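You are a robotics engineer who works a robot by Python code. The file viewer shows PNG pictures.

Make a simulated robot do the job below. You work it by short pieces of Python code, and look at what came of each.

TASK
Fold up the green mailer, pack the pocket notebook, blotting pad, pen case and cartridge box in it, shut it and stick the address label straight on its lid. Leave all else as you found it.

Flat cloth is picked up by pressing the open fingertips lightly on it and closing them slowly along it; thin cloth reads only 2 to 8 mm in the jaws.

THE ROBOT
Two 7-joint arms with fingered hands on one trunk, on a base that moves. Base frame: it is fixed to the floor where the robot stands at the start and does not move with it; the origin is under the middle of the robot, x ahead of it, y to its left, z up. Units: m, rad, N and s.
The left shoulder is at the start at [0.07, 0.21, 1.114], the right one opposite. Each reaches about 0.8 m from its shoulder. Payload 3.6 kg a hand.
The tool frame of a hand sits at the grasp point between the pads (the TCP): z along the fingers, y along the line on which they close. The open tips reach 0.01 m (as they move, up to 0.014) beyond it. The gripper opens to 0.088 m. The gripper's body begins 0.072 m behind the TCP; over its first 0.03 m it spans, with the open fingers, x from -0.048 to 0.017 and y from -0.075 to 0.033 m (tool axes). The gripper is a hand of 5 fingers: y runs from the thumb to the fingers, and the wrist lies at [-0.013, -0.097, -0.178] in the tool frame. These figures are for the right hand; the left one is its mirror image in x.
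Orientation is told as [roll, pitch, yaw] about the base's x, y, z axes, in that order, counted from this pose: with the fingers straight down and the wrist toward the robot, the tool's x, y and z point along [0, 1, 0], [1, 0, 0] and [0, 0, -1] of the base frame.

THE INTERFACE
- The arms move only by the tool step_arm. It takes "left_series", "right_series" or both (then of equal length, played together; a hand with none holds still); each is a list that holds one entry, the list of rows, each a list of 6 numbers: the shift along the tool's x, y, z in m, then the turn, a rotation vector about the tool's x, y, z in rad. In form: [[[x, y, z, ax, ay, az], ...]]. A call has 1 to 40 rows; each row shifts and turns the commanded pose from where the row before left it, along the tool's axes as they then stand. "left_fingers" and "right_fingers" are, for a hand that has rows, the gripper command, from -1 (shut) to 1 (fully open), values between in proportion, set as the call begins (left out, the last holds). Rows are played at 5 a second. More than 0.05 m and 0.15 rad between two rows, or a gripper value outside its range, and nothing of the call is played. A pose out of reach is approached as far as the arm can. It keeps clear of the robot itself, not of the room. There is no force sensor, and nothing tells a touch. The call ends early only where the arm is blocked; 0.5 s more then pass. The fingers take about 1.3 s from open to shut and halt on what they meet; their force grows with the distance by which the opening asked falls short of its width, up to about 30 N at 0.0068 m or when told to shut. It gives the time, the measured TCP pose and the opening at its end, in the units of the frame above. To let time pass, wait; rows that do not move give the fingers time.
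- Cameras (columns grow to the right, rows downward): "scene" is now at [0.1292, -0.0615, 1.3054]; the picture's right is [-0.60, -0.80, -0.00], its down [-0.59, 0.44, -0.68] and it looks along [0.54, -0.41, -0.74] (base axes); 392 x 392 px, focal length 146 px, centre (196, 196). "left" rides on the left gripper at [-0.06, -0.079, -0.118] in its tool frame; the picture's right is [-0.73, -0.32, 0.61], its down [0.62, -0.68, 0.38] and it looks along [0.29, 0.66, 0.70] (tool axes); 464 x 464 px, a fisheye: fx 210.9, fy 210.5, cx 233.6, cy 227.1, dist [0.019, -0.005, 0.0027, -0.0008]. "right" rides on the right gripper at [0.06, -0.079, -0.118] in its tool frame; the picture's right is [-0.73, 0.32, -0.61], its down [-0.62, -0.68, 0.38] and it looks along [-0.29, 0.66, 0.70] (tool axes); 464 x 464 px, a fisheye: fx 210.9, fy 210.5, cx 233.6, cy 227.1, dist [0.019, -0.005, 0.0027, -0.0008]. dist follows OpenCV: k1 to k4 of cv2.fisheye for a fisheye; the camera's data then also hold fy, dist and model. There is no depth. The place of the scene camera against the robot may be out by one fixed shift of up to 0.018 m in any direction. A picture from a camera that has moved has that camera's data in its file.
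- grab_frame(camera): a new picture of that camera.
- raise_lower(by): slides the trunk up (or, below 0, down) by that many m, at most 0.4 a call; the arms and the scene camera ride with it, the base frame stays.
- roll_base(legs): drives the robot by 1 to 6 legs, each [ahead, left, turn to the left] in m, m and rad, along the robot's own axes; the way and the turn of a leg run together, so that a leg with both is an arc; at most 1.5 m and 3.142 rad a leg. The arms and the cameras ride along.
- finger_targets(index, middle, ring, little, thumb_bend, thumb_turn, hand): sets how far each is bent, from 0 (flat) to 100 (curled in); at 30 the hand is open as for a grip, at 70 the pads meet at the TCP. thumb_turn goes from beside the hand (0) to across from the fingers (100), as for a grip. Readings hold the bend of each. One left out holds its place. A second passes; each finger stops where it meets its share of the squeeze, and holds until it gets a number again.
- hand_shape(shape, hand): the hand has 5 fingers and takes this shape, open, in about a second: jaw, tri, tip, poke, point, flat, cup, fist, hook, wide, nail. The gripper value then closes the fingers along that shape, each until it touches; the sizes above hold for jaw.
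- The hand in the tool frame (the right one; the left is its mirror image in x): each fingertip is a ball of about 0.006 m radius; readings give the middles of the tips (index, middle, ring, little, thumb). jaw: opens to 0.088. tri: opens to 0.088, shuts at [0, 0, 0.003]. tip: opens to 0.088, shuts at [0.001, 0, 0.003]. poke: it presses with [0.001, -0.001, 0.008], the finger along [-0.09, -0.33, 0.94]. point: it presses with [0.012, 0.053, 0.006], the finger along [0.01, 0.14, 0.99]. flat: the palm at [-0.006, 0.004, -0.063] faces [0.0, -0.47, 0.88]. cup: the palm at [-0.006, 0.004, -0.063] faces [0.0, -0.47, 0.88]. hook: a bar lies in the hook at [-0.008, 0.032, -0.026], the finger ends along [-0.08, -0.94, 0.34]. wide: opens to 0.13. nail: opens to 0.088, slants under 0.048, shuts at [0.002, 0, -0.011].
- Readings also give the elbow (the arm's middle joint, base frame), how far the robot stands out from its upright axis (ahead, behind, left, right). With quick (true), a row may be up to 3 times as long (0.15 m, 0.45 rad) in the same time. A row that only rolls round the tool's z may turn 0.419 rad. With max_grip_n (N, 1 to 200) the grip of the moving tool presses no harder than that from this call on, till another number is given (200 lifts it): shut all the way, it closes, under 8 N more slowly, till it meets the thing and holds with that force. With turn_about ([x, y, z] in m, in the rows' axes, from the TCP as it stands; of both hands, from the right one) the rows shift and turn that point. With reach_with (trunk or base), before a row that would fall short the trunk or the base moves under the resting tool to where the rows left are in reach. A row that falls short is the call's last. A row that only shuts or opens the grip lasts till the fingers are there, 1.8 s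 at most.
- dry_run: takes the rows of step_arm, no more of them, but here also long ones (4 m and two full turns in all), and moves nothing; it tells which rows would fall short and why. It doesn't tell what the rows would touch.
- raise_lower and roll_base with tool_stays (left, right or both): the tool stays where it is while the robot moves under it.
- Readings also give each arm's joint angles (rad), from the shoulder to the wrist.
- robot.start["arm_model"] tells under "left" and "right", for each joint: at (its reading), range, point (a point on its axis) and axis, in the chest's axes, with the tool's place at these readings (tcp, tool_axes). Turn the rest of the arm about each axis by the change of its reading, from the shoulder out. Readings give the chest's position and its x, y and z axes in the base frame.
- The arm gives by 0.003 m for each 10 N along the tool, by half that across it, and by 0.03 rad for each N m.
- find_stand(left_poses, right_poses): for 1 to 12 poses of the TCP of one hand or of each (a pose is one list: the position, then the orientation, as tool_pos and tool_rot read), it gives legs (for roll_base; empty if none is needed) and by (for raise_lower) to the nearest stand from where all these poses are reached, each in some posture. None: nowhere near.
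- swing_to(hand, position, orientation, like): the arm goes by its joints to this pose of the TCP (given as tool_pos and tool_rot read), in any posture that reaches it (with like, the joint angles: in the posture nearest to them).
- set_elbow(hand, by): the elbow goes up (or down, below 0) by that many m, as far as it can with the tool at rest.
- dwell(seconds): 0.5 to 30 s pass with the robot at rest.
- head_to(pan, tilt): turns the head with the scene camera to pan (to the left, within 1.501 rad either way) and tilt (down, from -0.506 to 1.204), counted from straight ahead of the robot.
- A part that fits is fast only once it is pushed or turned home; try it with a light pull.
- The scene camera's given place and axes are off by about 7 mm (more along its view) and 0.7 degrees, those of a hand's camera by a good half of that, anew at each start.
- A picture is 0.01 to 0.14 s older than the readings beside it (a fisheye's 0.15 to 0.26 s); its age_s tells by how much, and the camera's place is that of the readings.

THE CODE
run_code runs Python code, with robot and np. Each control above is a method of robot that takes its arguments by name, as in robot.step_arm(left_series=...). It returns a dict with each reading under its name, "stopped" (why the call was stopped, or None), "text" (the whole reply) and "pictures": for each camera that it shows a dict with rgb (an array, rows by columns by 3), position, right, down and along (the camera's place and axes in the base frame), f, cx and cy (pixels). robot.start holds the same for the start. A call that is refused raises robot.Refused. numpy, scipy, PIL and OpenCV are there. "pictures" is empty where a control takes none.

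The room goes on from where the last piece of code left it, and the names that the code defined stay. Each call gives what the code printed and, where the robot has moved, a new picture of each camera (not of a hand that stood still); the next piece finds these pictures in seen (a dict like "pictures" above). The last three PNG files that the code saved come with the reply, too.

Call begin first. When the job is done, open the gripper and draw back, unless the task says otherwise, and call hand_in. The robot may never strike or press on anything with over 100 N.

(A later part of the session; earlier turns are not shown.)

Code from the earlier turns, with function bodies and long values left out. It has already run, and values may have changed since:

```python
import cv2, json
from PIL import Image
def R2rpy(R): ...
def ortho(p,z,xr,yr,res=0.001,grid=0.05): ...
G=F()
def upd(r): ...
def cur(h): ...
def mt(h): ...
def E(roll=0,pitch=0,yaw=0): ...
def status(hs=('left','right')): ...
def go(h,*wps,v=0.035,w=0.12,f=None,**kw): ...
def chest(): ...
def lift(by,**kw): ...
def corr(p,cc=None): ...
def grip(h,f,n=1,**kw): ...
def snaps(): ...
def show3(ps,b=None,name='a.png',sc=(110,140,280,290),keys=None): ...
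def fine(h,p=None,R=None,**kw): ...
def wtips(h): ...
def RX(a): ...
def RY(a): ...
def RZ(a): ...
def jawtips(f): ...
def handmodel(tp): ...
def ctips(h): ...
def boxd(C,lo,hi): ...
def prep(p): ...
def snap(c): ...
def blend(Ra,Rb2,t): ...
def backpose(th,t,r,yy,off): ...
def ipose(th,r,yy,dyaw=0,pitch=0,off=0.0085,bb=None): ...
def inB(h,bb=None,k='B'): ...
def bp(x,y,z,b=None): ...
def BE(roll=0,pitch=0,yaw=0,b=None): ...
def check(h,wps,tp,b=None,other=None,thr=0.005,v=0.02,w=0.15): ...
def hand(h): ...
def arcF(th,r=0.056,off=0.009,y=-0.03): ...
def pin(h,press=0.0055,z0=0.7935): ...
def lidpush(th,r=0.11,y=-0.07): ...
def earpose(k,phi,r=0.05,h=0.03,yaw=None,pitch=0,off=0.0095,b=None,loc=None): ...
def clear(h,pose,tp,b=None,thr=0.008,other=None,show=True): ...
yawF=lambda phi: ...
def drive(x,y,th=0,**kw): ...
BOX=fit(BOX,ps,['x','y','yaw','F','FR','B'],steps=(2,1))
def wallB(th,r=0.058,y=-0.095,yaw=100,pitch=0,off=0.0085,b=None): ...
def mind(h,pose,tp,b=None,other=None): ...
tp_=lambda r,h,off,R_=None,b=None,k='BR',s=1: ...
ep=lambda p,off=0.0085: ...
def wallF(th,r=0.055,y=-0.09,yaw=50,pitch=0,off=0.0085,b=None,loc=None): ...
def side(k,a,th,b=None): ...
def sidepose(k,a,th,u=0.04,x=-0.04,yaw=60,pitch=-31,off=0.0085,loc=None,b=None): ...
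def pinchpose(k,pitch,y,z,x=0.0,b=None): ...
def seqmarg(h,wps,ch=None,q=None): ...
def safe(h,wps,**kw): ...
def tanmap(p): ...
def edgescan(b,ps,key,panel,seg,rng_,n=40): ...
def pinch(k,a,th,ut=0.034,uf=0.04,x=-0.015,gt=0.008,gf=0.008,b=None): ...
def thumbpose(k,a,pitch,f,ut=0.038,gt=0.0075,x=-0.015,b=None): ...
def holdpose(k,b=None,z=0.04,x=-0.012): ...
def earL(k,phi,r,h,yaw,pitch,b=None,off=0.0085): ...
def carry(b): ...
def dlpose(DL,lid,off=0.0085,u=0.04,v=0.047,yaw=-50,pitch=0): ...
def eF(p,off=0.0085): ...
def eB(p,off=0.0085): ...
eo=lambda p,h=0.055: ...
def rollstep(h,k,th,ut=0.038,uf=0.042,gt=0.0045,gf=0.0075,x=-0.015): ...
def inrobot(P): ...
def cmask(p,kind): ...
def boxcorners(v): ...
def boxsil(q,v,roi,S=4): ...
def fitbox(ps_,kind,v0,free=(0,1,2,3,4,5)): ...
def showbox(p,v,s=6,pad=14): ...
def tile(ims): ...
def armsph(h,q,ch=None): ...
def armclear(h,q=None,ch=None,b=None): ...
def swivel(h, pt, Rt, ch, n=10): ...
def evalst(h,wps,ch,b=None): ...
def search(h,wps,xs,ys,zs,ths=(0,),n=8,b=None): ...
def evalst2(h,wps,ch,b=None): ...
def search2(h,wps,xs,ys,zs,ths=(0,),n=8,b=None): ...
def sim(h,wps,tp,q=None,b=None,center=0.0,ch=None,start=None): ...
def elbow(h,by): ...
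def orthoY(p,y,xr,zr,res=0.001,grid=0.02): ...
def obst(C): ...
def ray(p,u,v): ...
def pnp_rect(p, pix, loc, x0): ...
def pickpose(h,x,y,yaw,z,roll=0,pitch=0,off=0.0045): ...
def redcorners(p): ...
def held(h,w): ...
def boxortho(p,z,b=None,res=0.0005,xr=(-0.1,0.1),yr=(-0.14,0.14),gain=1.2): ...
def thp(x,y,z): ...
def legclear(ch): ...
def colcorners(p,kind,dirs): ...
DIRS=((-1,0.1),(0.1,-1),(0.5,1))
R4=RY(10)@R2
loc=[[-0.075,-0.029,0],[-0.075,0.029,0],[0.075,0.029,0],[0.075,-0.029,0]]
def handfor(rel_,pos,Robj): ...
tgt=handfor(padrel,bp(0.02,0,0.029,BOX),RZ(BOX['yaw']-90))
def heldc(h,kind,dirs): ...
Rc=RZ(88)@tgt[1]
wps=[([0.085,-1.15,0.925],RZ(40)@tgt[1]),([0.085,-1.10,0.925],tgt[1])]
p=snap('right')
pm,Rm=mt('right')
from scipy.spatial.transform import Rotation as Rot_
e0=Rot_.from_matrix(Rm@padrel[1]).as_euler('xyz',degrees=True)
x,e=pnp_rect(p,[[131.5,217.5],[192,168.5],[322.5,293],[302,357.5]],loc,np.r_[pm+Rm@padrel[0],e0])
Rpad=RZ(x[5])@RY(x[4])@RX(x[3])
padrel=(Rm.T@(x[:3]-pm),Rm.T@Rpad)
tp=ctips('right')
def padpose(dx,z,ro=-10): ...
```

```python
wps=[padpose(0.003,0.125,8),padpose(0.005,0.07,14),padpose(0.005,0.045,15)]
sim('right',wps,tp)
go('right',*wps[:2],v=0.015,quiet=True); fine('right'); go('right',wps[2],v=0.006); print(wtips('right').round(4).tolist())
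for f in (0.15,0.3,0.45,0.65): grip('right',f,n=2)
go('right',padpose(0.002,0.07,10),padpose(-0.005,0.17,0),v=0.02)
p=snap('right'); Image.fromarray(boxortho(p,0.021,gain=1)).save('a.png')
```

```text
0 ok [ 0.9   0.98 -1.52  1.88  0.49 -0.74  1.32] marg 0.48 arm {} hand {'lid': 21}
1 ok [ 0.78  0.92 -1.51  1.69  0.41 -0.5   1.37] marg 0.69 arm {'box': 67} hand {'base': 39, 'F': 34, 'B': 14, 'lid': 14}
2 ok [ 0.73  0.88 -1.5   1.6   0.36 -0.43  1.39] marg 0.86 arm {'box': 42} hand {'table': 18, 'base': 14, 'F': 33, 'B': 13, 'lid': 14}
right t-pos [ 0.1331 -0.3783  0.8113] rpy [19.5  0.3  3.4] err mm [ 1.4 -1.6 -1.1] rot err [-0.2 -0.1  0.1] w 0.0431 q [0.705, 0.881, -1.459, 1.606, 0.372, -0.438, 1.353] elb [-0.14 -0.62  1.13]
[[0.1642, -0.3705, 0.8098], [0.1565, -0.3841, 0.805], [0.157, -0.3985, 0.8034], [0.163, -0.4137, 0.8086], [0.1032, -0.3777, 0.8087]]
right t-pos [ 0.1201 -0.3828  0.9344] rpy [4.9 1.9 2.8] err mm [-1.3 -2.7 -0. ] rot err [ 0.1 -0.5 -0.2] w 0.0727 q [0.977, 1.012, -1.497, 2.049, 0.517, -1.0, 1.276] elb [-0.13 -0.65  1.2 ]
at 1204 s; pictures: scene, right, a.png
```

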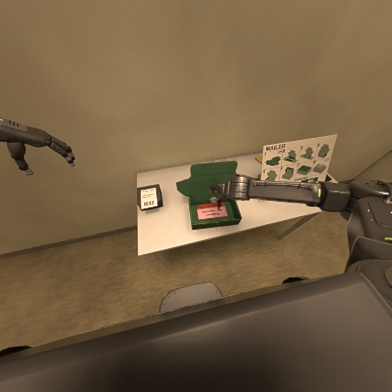

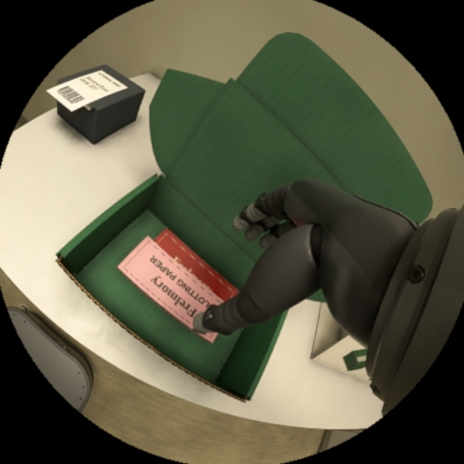

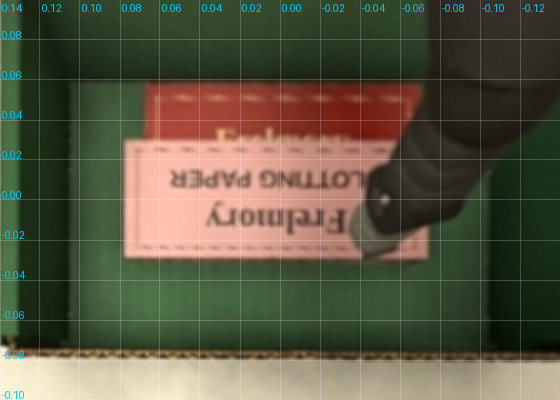

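```python
go('right',([0.08,-0.42,0.935],E(0,0,10)),v=0.025,quiet=True)
drive(-0.36,-0.92,0)
grip('right',0.6,n=1); JT=ctips('right')
wps=[([0.10,-1.18,0.92],E(0,0,50)),([0.11,-1.18,0.90],E(0,0,88))]
sim('right',wps,JT); go('right',*wps,v=0.025,w=0.14,quiet=True)
drive(-0.19,-0.92,0); status(); print({h:armclear(h) for h in ('left','right')})
p=snap('right'); a=ortho(corr(p),0.8026,(0.14,0.42),(-1.25,-1.05),res=0.0004,grid=0.02); Image.fromarray(np.clip(np.array(a)*1.4,0,255).astype(np.uint8)).save('a.png')
```

```text
base [-0.3498 -0.9226  0.034 ] chest [-0.3476 -0.9242  1.2975] []
0 ok [ 1.21  1.26 -1.82  1.88  1.45 -0.42 -0.28] marg 0.36 arm {} hand {}
1 ok [ 1.13  1.07 -1.68  1.52  2.12 -0.84 -1.45] marg 0.57 arm {} hand {}
base [-0.1912 -0.9247 -0.007 ] chest [-0.1879 -0.9239  1.2957] []
left t-pos [ 0.2902 -0.6484  1.2076] rpy [  0.    9.9 -65.2] err mm [0. 0. 0.] rot err [0. 0. 0.] w 0.0689 q [2.091, 1.152, -1.897, 1.765, 2.049, -1.274, -0.565] elb [ 0.02 -0.44  1.36]
right t-pos [ 0.2634 -1.1938  0.8986] rpy [ 0.1 -0.  86.2] err mm [0. 0. 0.] rot err [0. 0. 0.] w 0.072 q [1.124, 1.072, -1.658, 1.527, 2.098, -0.845, -1.429] elb [ 0.03 -1.39  1.22]
{'left': {'card': 268, 'box': 273, 'wall': 221, 'table': 464, 'disp': 562}, 'right': {'card': 128, 'box': 654, 'wall': 235, 'table': 221, 'disp': 1079}}
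at 1217 s; pictures: scene, right, left, a.png
```

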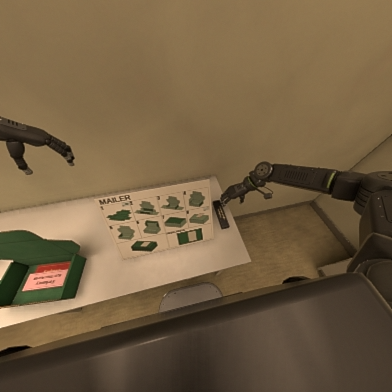

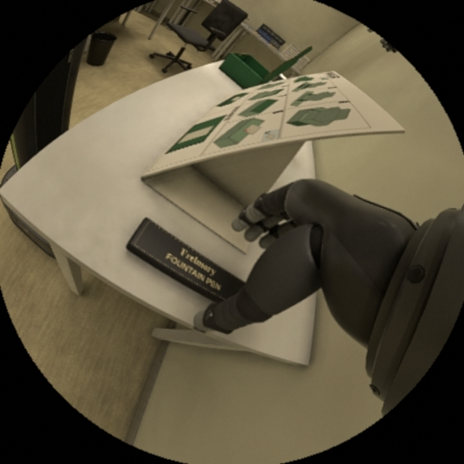

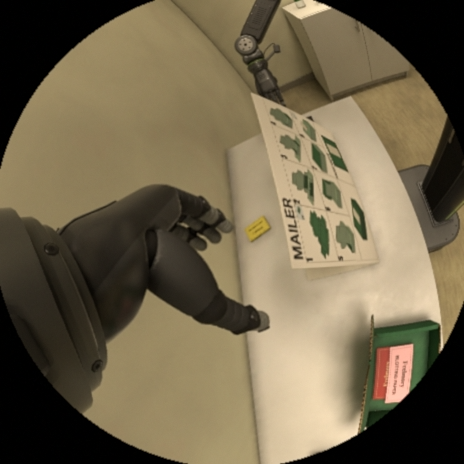

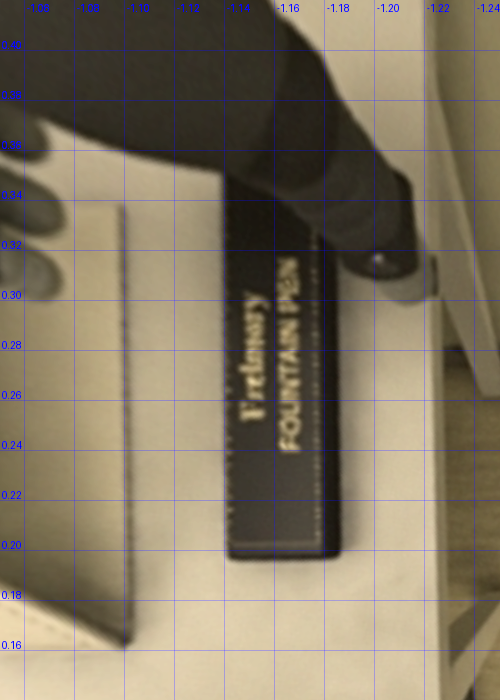

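```python
P1,RN=pickpose('right',0.278,-1.160,91.2,0.791,2,-1)
sim('right',[(P1+[0,0,0.04],RN),(P1,RN)],JT)
go('right',(P1+[0,0,0.04],RN),v=0.02,quiet=True); fine('right'); go('right',(P1,RN),v=0.006); print(wtips('right').round(4).tolist())
grip('right',-0.5,n=7,max_grip_n=12); print(G.r['right_grip_width'],(ctips('right')*1000).round(1).tolist())
L=[snap('right')]
go('right',(P1+[0,0,0.012],RN),v=0.004); L.append(snap('right')); upd(robot.dwell(seconds=10)); L.append(snap('right')); print(G.r['right_grip_width'],(ctips('right')*1000).round(1).tolist())
Image.fromarray(np.hstack([cv2.resize(np.clip(p['rgb'][150:400,90:320]*1.5,0,255).astype(np.uint8),None,fx=2.7,fy=2.7,interpolation=cv2.INTER_CUBIC) for p in L])).save('a.png')
```

```text
0 ok [ 1.01  0.84 -1.64  1.23  2.17 -0.88 -1.62] marg 0.53 arm {'card': 99} hand {}
1 ok [ 0.93  0.75 -1.62  1.06  2.22 -0.88 -1.74] marg 0.53 arm {} hand {'table': 0, 'stand': 16}
right t-pos [ 0.2727 -1.1591  0.7917] rpy [ 2.1 -1.  91.2] err mm [-0.8  1.   0.7] rot err [-0.   0.1  0. ] w 0.072 q [0.927, 0.756, -1.613, 1.087, 2.196, -0.88, -1.717] elb [ 0.07 -1.33  1.15]
[[0.2663, -1.1177, 0.7881], [0.2803, -1.1175, 0.789], [0.2947, -1.1164, 0.7913], [0.3063, -1.1178, 0.8028], [0.2726, -1.201, 0.7873]]
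0.0326 [[5.1, 21.0, 3.4], [-9.9, 21.5, 3.7], [-22.9, 20.0, -0.4], [-35.8, 18.8, -9.8], [0.5, -27.9, 2.7]]
right t-pos [ 0.2724 -1.1603  0.804 ] rpy [ 1.9 -1.  91.2] err mm [-1.1 -0.2  1. ] rot err [-0.  -0.1 -0. ] w 0.0326 q [0.946, 0.791, -1.618, 1.154, 2.175, -0.871, -1.676] elb [ 0.07 -1.33  1.16]
0.0331 [[5.1, 21.0, 3.7], [-8.9, 21.2, 2.4], [-22.2, 19.6, 0.0], [-35.8, 18.8, -9.8], [0.1, -29.2, 3.1]]
at 1235 s; pictures: scene, right, a.png
```

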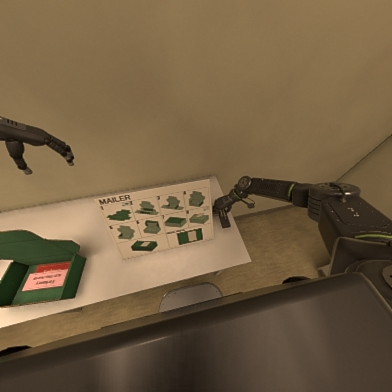

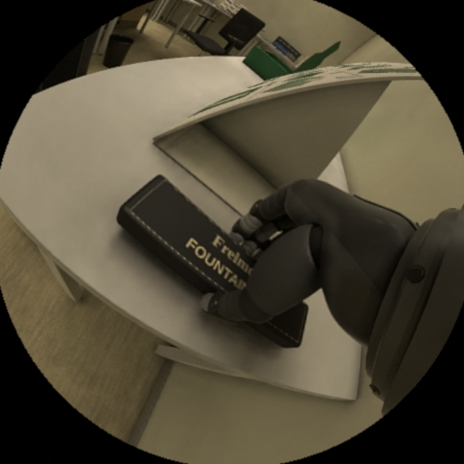

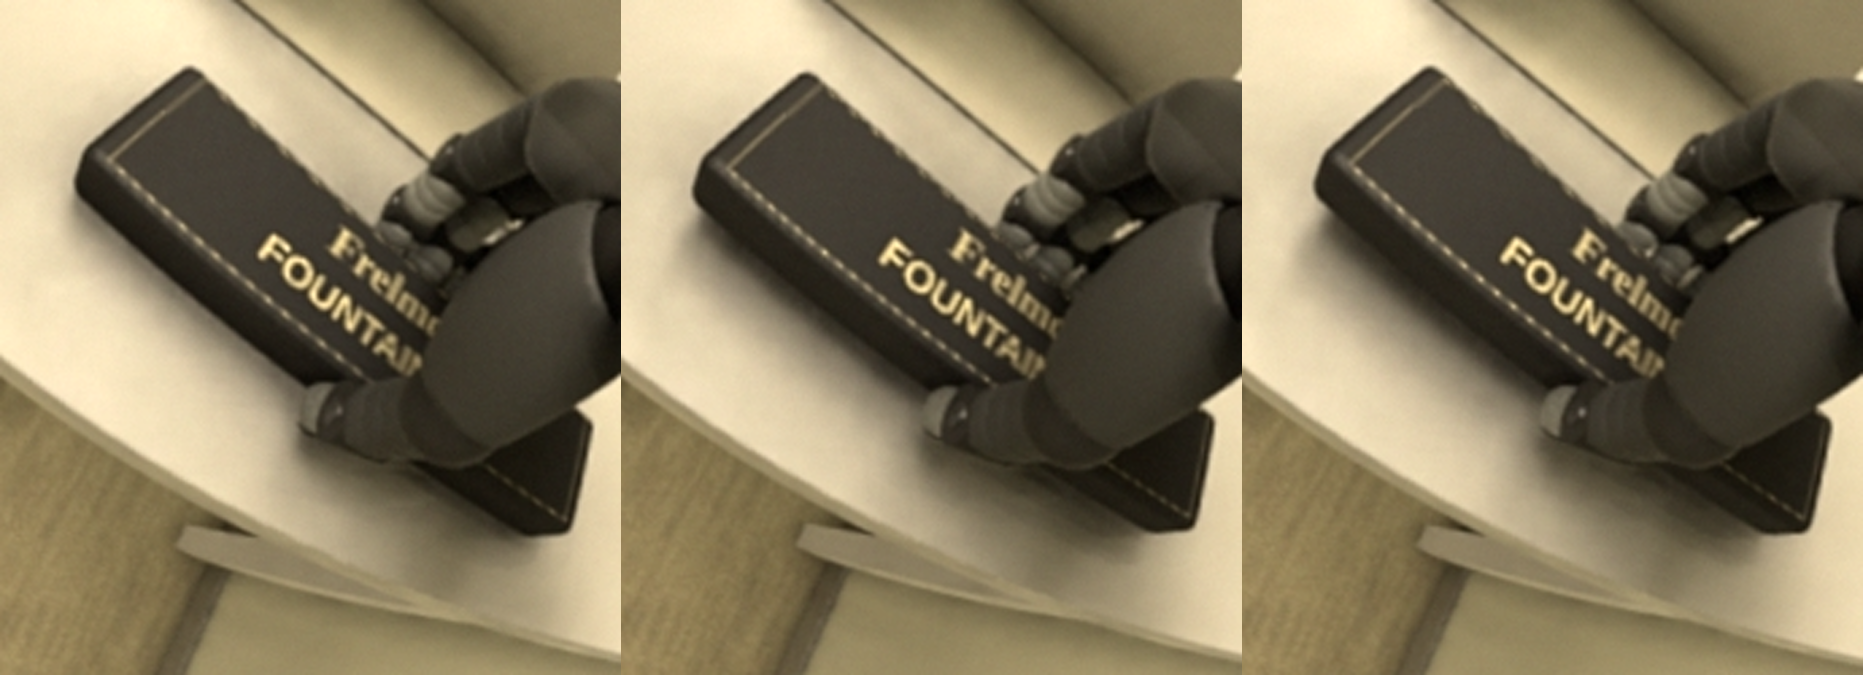

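```python
penrel=(RN.T@(np.array([0.278,-1.1615,0.78])-np.array([0.2727,-1.1591,0.7917])),RN.T@RZ(1.2))
go('right',(P1+[0,-0.012,0.04],RN),v=0.01,quiet=True); go('right',(P1+[0,-0.018,0.12],RN),v=0.02,quiet=True); held('right',0.03)
drive(-0.375,-0.92,0); held('right',0.03)
RPn=RZ(BOX['yaw']-90-1.2)@RN
wps=[([0.085,-1.16,0.92],RZ(45)@RPn),([0.085,-1.13,0.92],RPn)]
sim('right',wps,ctips('right')); go('right',*wps,v=0.02,w=0.12,quiet=True); held('right',0.03)
drive(-0.36,-0.55,0); held('right',0.03)
drive(-0.35,-0.18,0); held('right',0.03); status()
def penpose(dx,z): return handfor(penrel,bp(dx,0,z,BOX),RZ(BOX['yaw']-90))
sim('right',[penpose(0.004,0.10),penpose(0.008,0.022)],jawtips(0.3))
```

```text
t 1237.4 gap 0.0378 pos [ 0.2724 -1.1756  0.9112]
base [-0.3788 -0.9211 -0.006 ] chest [-0.369  -0.9199  1.2945] []
t 1240.4 gap 0.0371 pos [ 0.0909 -1.1714  0.911 ]
0 ok [ 1.23  1.19 -1.83  1.9   1.14 -0.42  0.19] marg 0.52 arm {} hand {}
1 ok [ 0.93  1.04 -1.53  2.1   0.33 -1.1   1.47] marg 0.31 arm {} hand {}
t 1244.0 gap 0.0374 pos [ 0.0833 -1.13    0.9223]
base [-0.3561 -0.5546 -0.006 ] chest [-0.3512 -0.5567  1.2944] []
t 1247.2 gap 0.0361 pos [ 0.1034 -0.7674  0.9212]
base [-0.3445 -0.1819 -0.011 ] chest [-0.3429 -0.181   1.2935] []
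t 1250.9 gap 0.0369 pos [ 0.1094 -0.3937  0.9217]
left t-pos [0.1365 0.09   1.2086] rpy [ -0.    9.9 -65.5] err mm [0. 0. 0.] rot err [0. 0. 0.] w 0.0689 q [2.093, 1.15, -1.895, 1.761, 2.051, -1.278, -0.565] elb [-0.13  0.29  1.36]
right t-pos [ 0.1094 -0.3937  0.9217] rpy [ 1.9 -1.1 -4.9] err mm [0. 0. 0.] rot err [0. 0. 0.] w 0.033 q [0.911, 1.04, -1.508, 2.112, 0.33, -1.122, 1.463] elb [-0.14 -0.64  1.19]
0 ok [ 0.9   0.95 -1.52  1.96  0.32 -1.05  1.45] marg 0.33 arm {} hand {'lid': 15}
1 ok [ 0.79  0.83 -1.55  1.71  0.18 -0.9   1.52] marg 0.40 arm {'box': 54} hand {'table': 26, 'base': 23, 'F': 35, 'B': 3, 'lid': 5}
at 1251 s; pictures: scene, right, left
```

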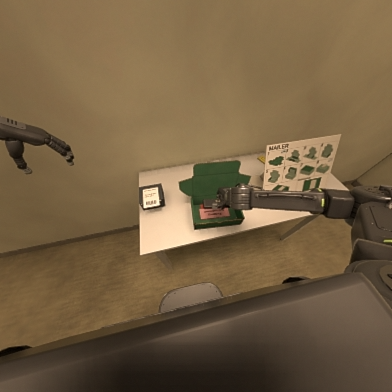

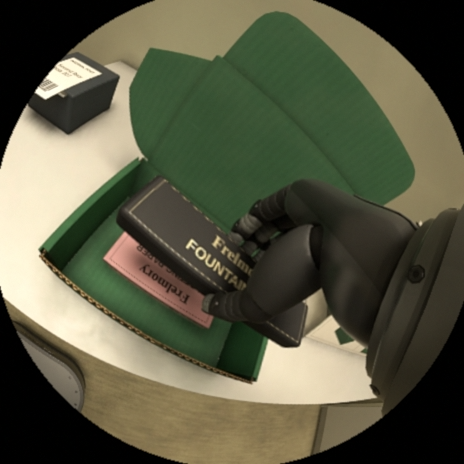

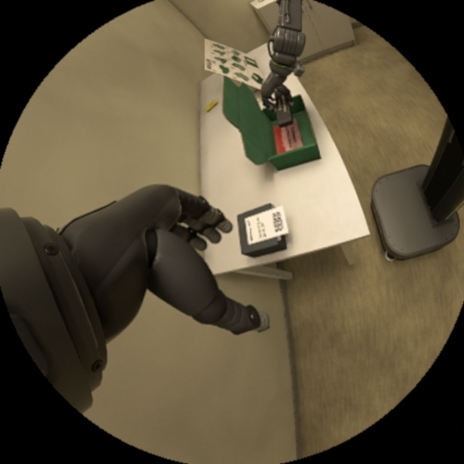

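```python
go('right',penpose(0.001,0.10),penpose(0.002,0.035),v=0.015,quiet=True); fine('right')
for z in (0.026,0.023,0.021,0.019):
    go('right',penpose(0.002,z),v=0.003,quiet=True); err=mt('right')[0][2]-cur('right')[0][2]; print(z,round(err*1000,1))
    if err>0.002: break
grip('right',0.35,n=4)
go('right',penpose(0.0,0.06),v=0.01,quiet=True); go('right',penpose(-0.008,0.16),v=0.025)
p=snap('right'); Image.fromarray(boxortho(p,0.043,gain=1.2)).save('a.png')
```

```text
0.026 -0.8
0.023 -1.1
0.021 -0.3
0.019 -1.1
right t-pos [ 0.1189 -0.3842  0.9537] rpy [ 1.9 -1.  -4.3] err mm [-3.1 -0.   0. ] rot err [-0.1 -0.   0.3] w 0.0603 q [0.958, 1.031, -1.456, 2.149, 0.421, -1.185, 1.407] elb [-0.13 -0.64  1.19]
at 1262 s; pictures: scene, right, a.png
```

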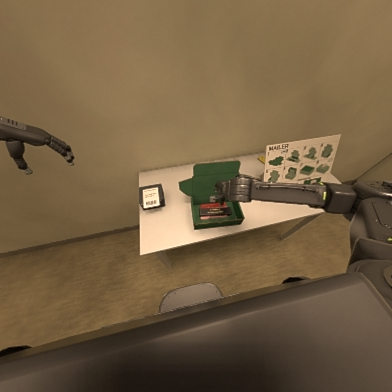

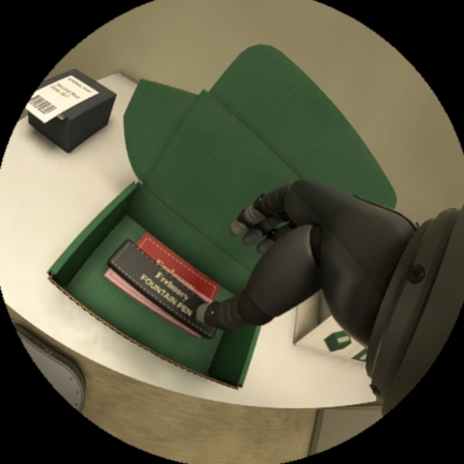

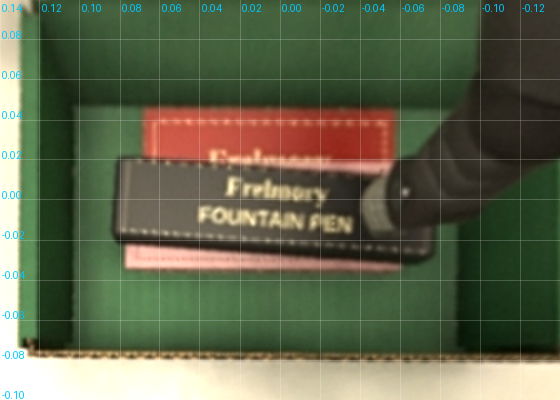

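```python
wps=[([0.08,-0.45,1.02],E(0,5,25)),([0.09,-0.60,1.10],E(0,10,70))]
sim('right',wps,ctips('right')); go('right',*wps,v=0.03,w=0.14,quiet=True)
drive(-0.35,-0.80,0); drive(-0.06,-0.80,0); status()
lift(1.17-chest()[0][2]); status(); print({h:armclear(h) for h in ('left','right')})
JT=ctips('left')
wps=[([0.45,-0.66,0.93],E(0,0,-70)),([0.46,-0.76,0.83],E(0,0,-70)),([0.462,-0.842,0.815],E(0,0,-70)),([0.462,-0.842,0.789],E(0,0,-70))]
sim('left',wps,JT)
```

```text
0 ok [ 1.17  1.38 -1.46  2.21  1.07 -0.88  0.52] marg 0.30 arm {} hand {'lid': 38, 'T': 38}
1 ok [ 1.35  1.44 -1.33  1.64  1.95 -1.35 -1.07] marg 0.06 arm {} hand {}
base [-0.3543 -0.8204 -0.012 ] chest [-0.3494 -0.8214  1.2955] []
base [-0.0542 -0.7996  0.007 ] chest [-0.0519 -0.8014  1.2947] []
left t-pos [ 0.4238 -0.5194  1.2077] rpy [  0.1  10.  -64.6] err mm [0. 0. 0.] rot err [0. 0. 0.] w 0.0689 q [2.091, 1.15, -1.897, 1.761, 2.051, -1.276, -0.567] elb [ 0.15 -0.32  1.36]
right t-pos [ 0.3873 -1.2104  1.098 ] rpy [ 0.2  9.9 71.4] err mm [0. 0. 0.] rot err [0. 0. 0.] w 0.0603 q [1.283, 1.442, -1.262, 1.66, 1.948, -1.358, -1.065] elb [ 0.08 -1.31  1.28]
left t-pos [ 0.4238 -0.5199  1.0819] rpy [  0.1  10.  -64.6] err mm [0. 0. 0.] rot err [0. 0. 0.] w 0.0689 q [2.096, 1.147, -1.902, 1.759, 2.053, -1.274, -0.567] elb [ 0.15 -0.32  1.24]
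right t-pos [ 0.3865 -1.2116  0.974 ] rpy [ 0.2  9.9 71.4] err mm [0. 0. 0.] rot err [0. 0. 0.] w 0.0603 q [1.292, 1.442, -1.269, 1.66, 1.948, -1.358, -1.063] elb [ 0.09 -1.31  1.16]
{'left': {'card': 246, 'box': 122, 'wall': 89, 'table': 326, 'disp': 365}, 'right': {'card': 151, 'box': 453, 'wall': 121, 'table': 304, 'disp': 886}}
0 ok [ 1.72  0.87 -1.97  1.79  1.93 -0.68 -0.53] marg 0.21 arm {'box': 61, 'wall': 65} hand {'wall': 39}
1 ok [ 1.55  0.52 -2.07  1.59  1.75 -0.43 -0.31] marg 0.50 arm {'card': 69, 'box': 27, 'wall': 55} hand {'wall': 29}
2 ok [ 1.52  0.27 -2.09  1.43  1.68 -0.39 -0.13] marg 0.48 arm {'card': 37, 'box': 28, 'wall': 53} hand {'table': 25, 'wall': 27}
3 ok [ 1.46  0.25 -2.09  1.38  1.68 -0.37 -0.17] marg 0.47 arm {'card': 31, 'box': 31, 'wall': 53} hand {'table': -1, 'wall': 27}
at 1275 s; pictures: scene, right, left
```

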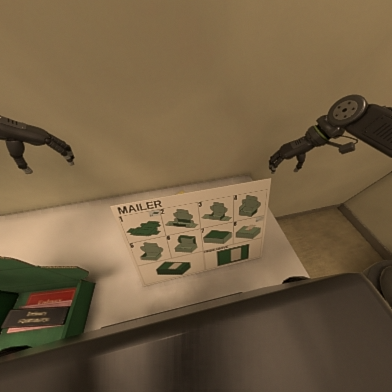

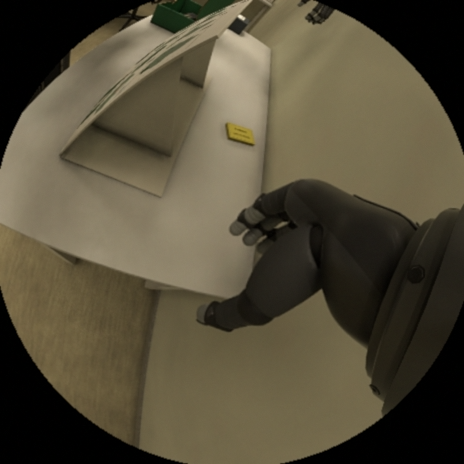

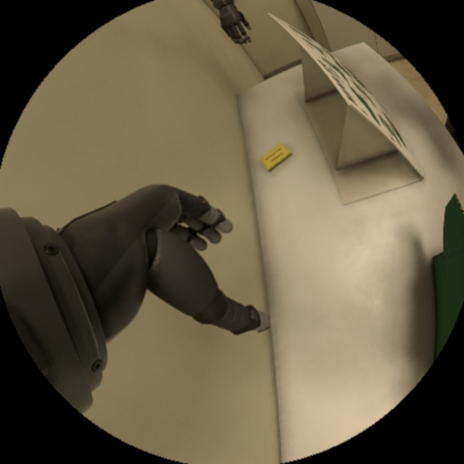

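```python
go('left',wps[0],v=0.025,quiet=True); elbow('left',0.025)
go('left',([0.458,-0.77,0.84],E(0,0,-70)),v=0.02); print(armclear('left'))
pB=snaps()
a=ortho(corr(pB[1]),0.791,(0.38,0.55),(-0.93,-0.76),res=0.0003,grid=0.02); b_=ortho(corr(pB[2]),0.791,(0.38,0.55),(-0.93,-0.76),res=0.0003,grid=0.02)
Image.fromarray(np.clip(np.hstack([np.array(a),np.array(b_)])*1.3,0,255).astype(np.uint8)).save('a.png')
sim('left',wps[2:],JT)
```

```text
left t-pos [ 0.4507 -0.6613  0.9297] rpy [ -0.2   0.1 -69.6] err mm [ 0.7 -1.3 -0.3] rot err [0.  0.2 0.4] w 0.0689 q [1.843, 0.846, -2.126, 1.799, 2.035, -0.609, -0.572] elb [ 0.23 -0.37  1.22]
{'card': 119, 'box': 77, 'wall': 65, 'table': 245, 'disp': 364}
left t-pos [ 0.458  -0.7715  0.843 ] rpy [ -0.2   0.2 -69.6] err mm [-0.  -1.5  3. ] rot err [0.2 0.2 0.4] w 0.0689 q [1.703, 0.447, -2.25, 1.625, 1.92, -0.314, -0.325] elb [ 0.3  -0.47  1.19]
{'card': 67, 'box': 58, 'wall': 57, 'table': 157, 'disp': 409}
0 ok [ 1.64  0.2  -2.28  1.45  1.9  -0.25 -0.2 ] marg 0.29 arm {'card': 42, 'box': 59, 'wall': 53} hand {'table': 25, 'wall': 27}
1 ok [ 1.57  0.19 -2.27  1.39  1.89 -0.24 -0.23] marg 0.29 arm {'card': 34, 'box': 55, 'wall': 53} hand {'table': -1, 'wall': 27}
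at 1281 s; pictures: scene, left, a.png
```

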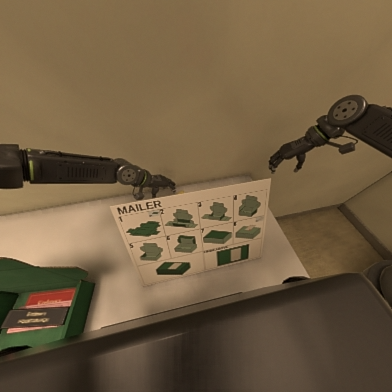

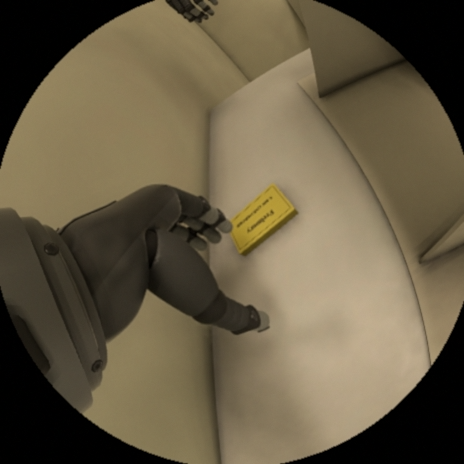

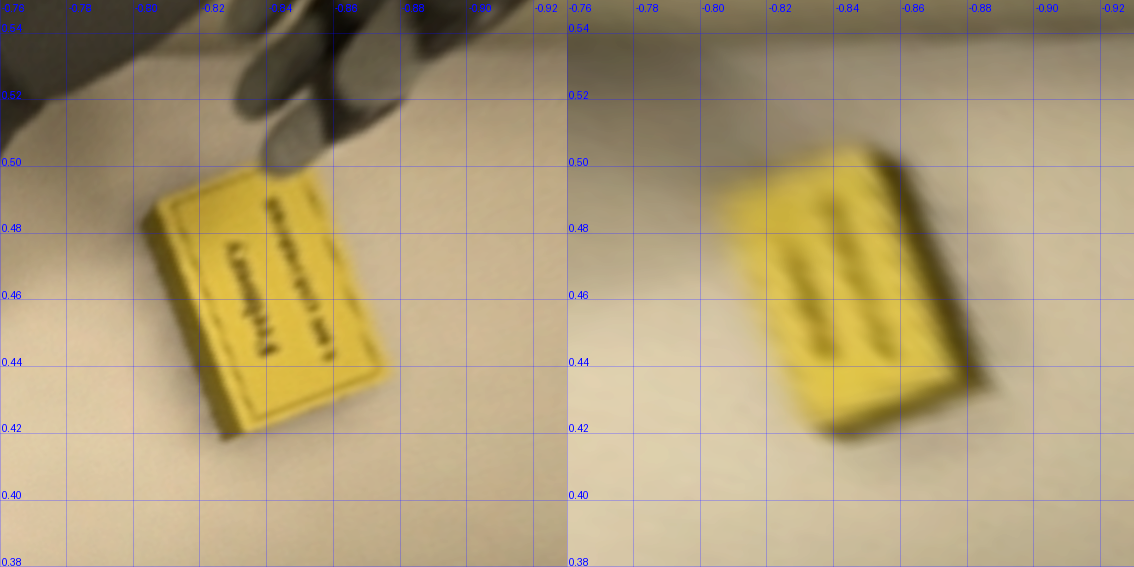

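```python
P1,RN=pickpose('left',0.463,-0.842,-69.6,0.7875,-2,-1)
go('left',(P1+[0,0,0.028],RN),v=0.012,quiet=True); fine('left'); print(armclear('left')); go('left',(P1,RN),v=0.005); print(armclear('left')); print(wtips('left').round(4).tolist())
grip('left',-0.5,n=7,max_grip_n=8); print(G.r['left_grip_width'],wtips('left').round(4).tolist()); Pg=mt('left')[0]
DC=((0,-1),(1,0.1),(-0.2,1))
L=[snap('left')]; print(colcorners(L[0],'cart',DC))
go('left',(P1+[0,0,0.010],RN),v=0.004,quiet=True); go('left',(P1+[-0.01,0.09,0.012],RN),v=0.012)
for i in range(4):
    L.append(snap('left')); print(G.r['time_s'],G.r['left_grip_width'],colcorners(L[-1],'cart',DC),(ctips('left')*1000).round(1).tolist())
    if i<3: upd(robot.dwell(seconds=5))
Image.fromarray(np.hstack([cv2.resize(p['rgb'][180:360,160:330],None,fx=3.6,fy=3.6,interpolation=cv2.INTER_CUBIC) for p in (L[0],L[1],L[-1])])).save('a.png')
```

```text
{'card': 41, 'box': 58, 'wall': 55, 'table': 129, 'disp': 438}
left t-pos [ 0.459  -0.8413  0.7882] rpy [ -1.8  -1.3 -69.7] err mm [0.2 2.3 0.7] rot err [-0.2 -0.3 -0.1] w 0.0687 q [1.52, 0.237, -2.204, 1.395, 1.902, -0.269, -0.291] elb [ 0.32 -0.54  1.14]
{'card': 33, 'box': 43, 'wall': 55, 'table': 102, 'disp': 425}
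[[0.4684, -0.8813, 0.7867], [0.4815, -0.8757, 0.786], [0.4954, -0.8717, 0.7882], [0.5081, -0.8679, 0.8013], [0.4441, -0.8018, 0.7853]]
0.0412 [[0.4628, -0.8649, 0.7867], [0.476, -0.8615, 0.7853], [0.4893, -0.8557, 0.7883], [0.501, -0.8488, 0.7987], [0.4486, -0.8111, 0.7868]]
[[260.7, 223.7], [293.2, 274.4], [235.6, 295.2]]
left t-pos [ 0.4498 -0.7528  0.7986] rpy [ -1.8  -1.1 -69.8] err mm [ 1.   0.8 -0.9] rot err [-0.  -0.2 -0.2] w 0.0403 q [1.527, 0.518, -2.164, 1.571, 1.894, -0.318, -0.447] elb [ 0.29 -0.46  1.15]
1289.4 0.0403 [[261.3, 223.7], [293.2, 274.9], [234.9, 294.3]] [[4.5, 25.0, 4.0], [-9.2, 25.5, 2.9], [-23.0, 26.2, 0.0], [-36.5, 20.9, -11.0], [-0.1, -29.5, 2.4]]
1294.4 0.0411 [[260.1, 222.7], [293.2, 273.7], [235.6, 294.5]] [[4.7, 25.3, 1.9], [-9.4, 26.5, 4.1], [-23.0, 26.2, 0.0], [-36.5, 20.9, -11.0], [0.3, -30.6, 2.1]]
1299.4 0.0412 [[260.5, 223.6], [293.1, 275.1], [235.3, 294.7]] [[4.7, 25.3, 1.9], [-9.0, 25.7, 2.0], [-23.0, 26.2, 0.0], [-36.5, 20.9, -11.0], [-1.5, -30.9, 2.7]]
1304.4 0.0415 [[260.0, 222.6], [293.2, 273.4], [237.4, 294.0]] [[4.7, 25.3, 1.9], [-8.8, 24.8, 3.3], [-23.0, 26.2, 0.0], [-36.5, 20.9, -11.0], [-0.2, -30.9, 3.1]]
at 1304 s; pictures: scene, left, a.png
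```

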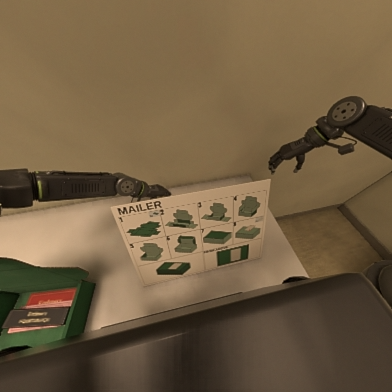

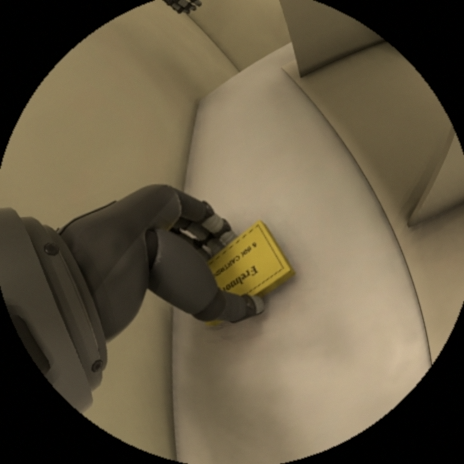

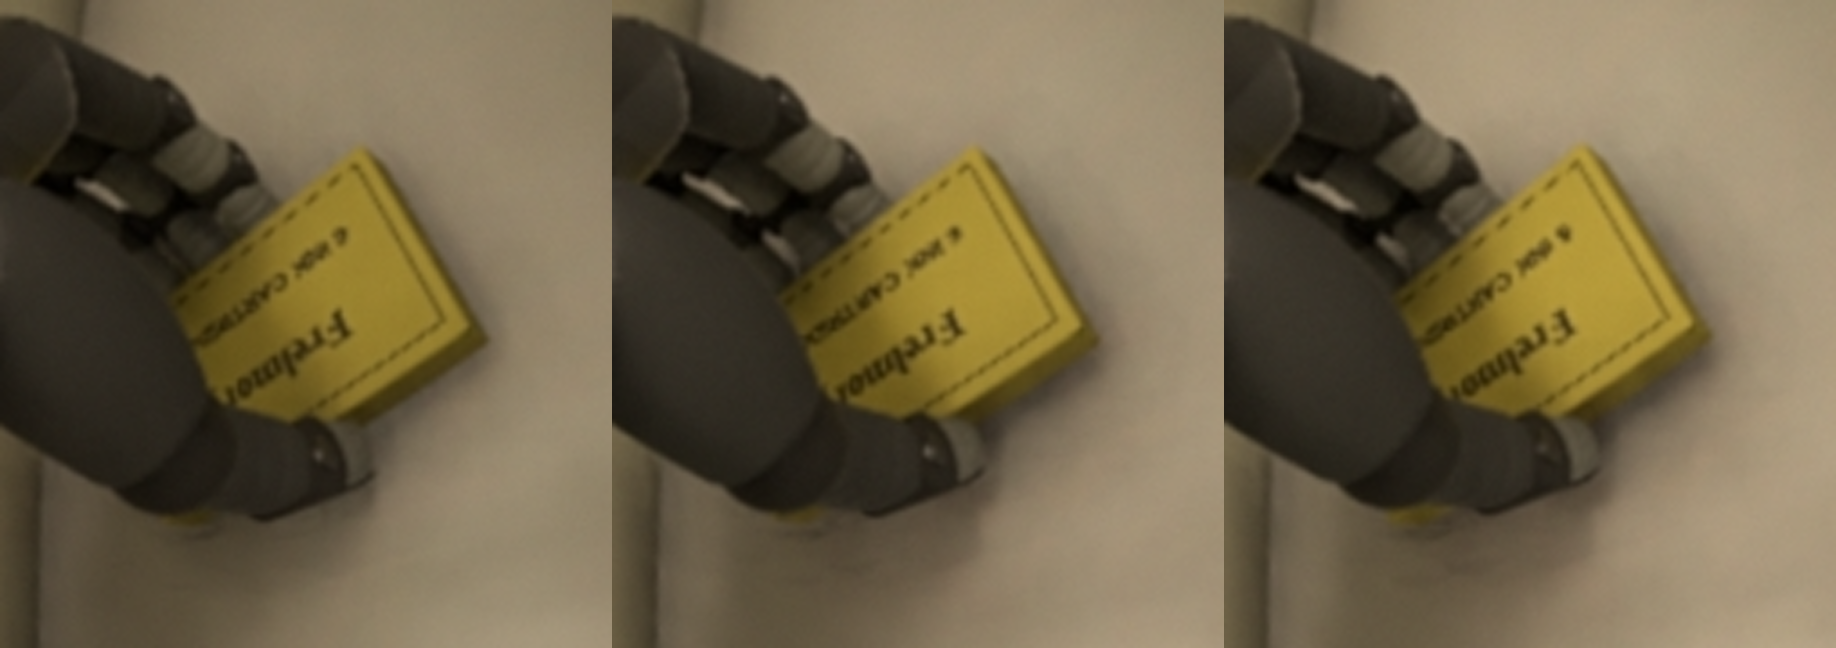

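```python
cartrel=(RN.T@(np.array([0.463,-0.8405,0.78])-Pg),RN.T@RZ(-69.6))
def cartpose(pos,yaw): return handfor(cartrel,pos,RZ(yaw))
wps=[cartpose([0.44,-0.68,0.86],-60),cartpose([0.435,-0.57,0.965],-50)]
sim('left',wps,ctips('left')); go('left',*wps,v=0.018,quiet=True); held('left',0.038)
lift(1.315-chest()[0][2]); held('left',0.038); status()
drive(-0.36,-0.62,0); held('left',0.038); status()
wps=[cartpose(bp(-0.012,0.005,0.22,BOX),-25),cartpose(bp(-0.004,0.003,0.10,BOX),BOX['yaw']-3)]
sim('left',wps+[cartpose(bp(-0.001,0.003,0.044,BOX),BOX['yaw']-3)],jawtips(0.35)); go('left',*wps,v=0.018,quiet=True); fine('left'); held('left',0.038)
p=snap('left'); Image.fromarray(boxortho(p,0.043,gain=1.2)).save('a.png')
```

```text
0 ok [ 1.84  0.72 -2.36  1.85  1.78 -0.27 -0.16] marg 0.20 arm {'card': 74, 'box': 33, 'wall': 67} hand {'table': 20}
1 ok [ 2.15  1.12 -2.35  1.96  1.92 -0.6  -0.28] marg 0.20 arm {'card': 96, 'box': 79, 'wall': 89} hand {}
t 1308.1 gap 0.0443 pos [ 0.4309 -0.5689  0.9712]
t 1310.4 gap 0.0443 pos [ 0.43   -0.5696  1.1146]
left t-pos [ 0.43   -0.5696  1.1146] rpy [ -2.1  -1.4 -50.1] err mm [0. 0. 0.] rot err [0. 0. 0.] w 0.0409 q [1.953, 1.194, -2.105, 1.963, 1.822, -0.702, -0.248] elb [ 0.15 -0.31  1.35]
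right t-pos [ 0.3878 -1.2101  1.1153] rpy [ 0.2  9.9 71.4] err mm [0. 0. 0.] rot err [0. 0. 0.] w 0.0603 q [1.269, 1.438, -1.25, 1.658, 1.944, -1.356, -1.065] elb [ 0.09 -1.31  1.3 ]
base [-0.3571 -0.6183 -0.001 ] chest [-0.3549 -0.6179  1.3129] []
t 1314.2 gap 0.0438 pos [ 0.1307 -0.3901  1.1147]
left t-pos [ 0.1307 -0.3901  1.1147] rpy [ -1.9  -1.3 -50.6] err mm [0. 0. 0.] rot err [0. 0. 0.] w 0.041 q [1.953, 1.194, -2.105, 1.963, 1.822, -0.703, -0.248] elb [-0.15 -0.13  1.35]
right t-pos [ 0.082  -1.0293  1.1154] rpy [ 0.2  9.9 70.9] err mm [0. 0. 0.] rot err [0. 0. 0.] w 0.0603 q [1.269, 1.438, -1.25, 1.66, 1.944, -1.358, -1.063] elb [-0.22 -1.13  1.3 ]
0 ok [ 1.73  1.17 -2.2   2.1   0.83 -0.58  0.9 ] marg 0.33 arm {} hand {'T': 37}
1 ok [ 1.26  0.99 -2.02  1.88  0.28 -0.71  1.54] marg 0.39 arm {} hand {'lid': 25, 'T': 38}
2 ok [ 1.11  0.89 -2.    1.7   0.15 -0.63  1.64] marg 0.55 arm {'box': 71} hand {'F': 23, 'B': 17, 'lid': 16}
t 1317.9 gap 0.0438 pos [ 0.123  -0.3891  0.8903]
at 1318 s; pictures: scene, right, left, a.png
```

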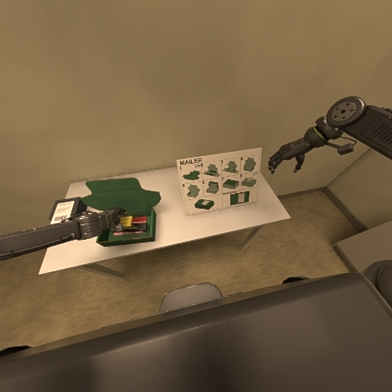

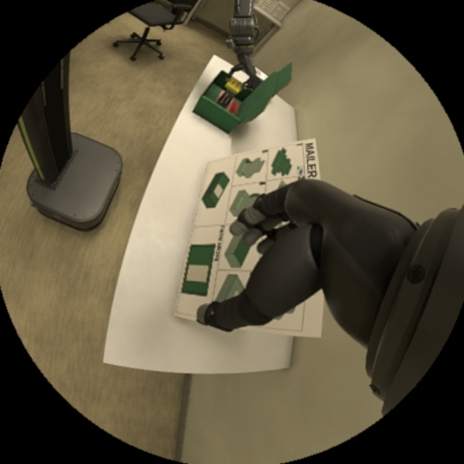

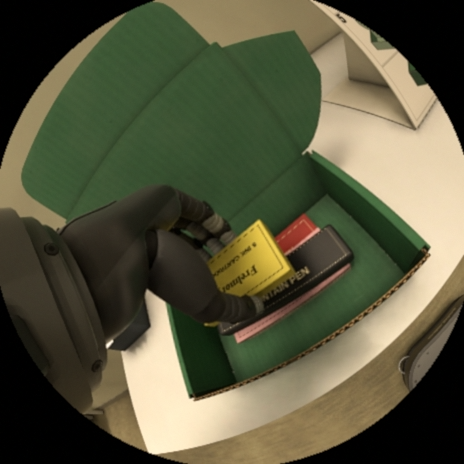

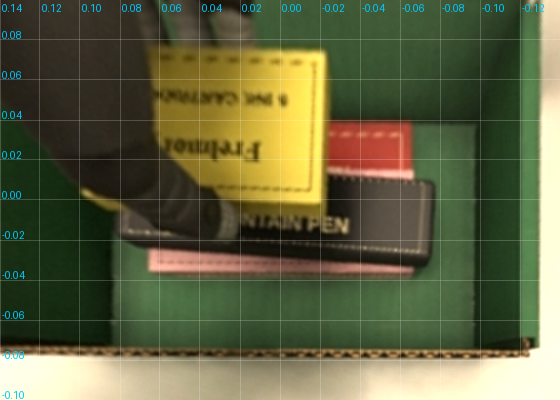

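```python
cp=lambda z:cartpose(bp(-0.004,0.002,z,BOX),BOX['yaw']-2)
go('left',cp(0.056),v=0.012,quiet=True); fine('left')
for z in (0.048,0.045,0.043,0.041):
    go('left',cp(z),v=0.003,quiet=True); err=mt('left')[0][2]-cur('left')[0][2]; print(z,round(err*1000,1))
    if err>0.002: break
grip('left',0.4,n=4)
go('left',cp(0.07),v=0.01,quiet=True); go('left',cartpose(bp(-0.012,0.002,0.16,BOX),BOX['yaw']-2),v=0.025)
ps=snaps(); Image.fromarray(boxortho(ps[1],0.055,gain=1.2)).save('b.png'); show3(ps,BOX,sc=(60,160,200,290))
```

```text
0.048 -0.4
0.045 1.2
0.043 -0.5
0.041 -0.8
left t-pos [ 0.1142 -0.3884  0.9501] rpy [-2.2 -0.9 -6.2] err mm [ 0.4  1.9 -0.6] rot err [-0.2  0.1  0.4] w 0.0611 q [1.319, 1.107, -1.936, 2.059, 0.429, -0.819, 1.407] elb [-0.13 -0.15  1.27]
at 1327 s; pictures: scene, left, b.png, a.png, s_a.png
```

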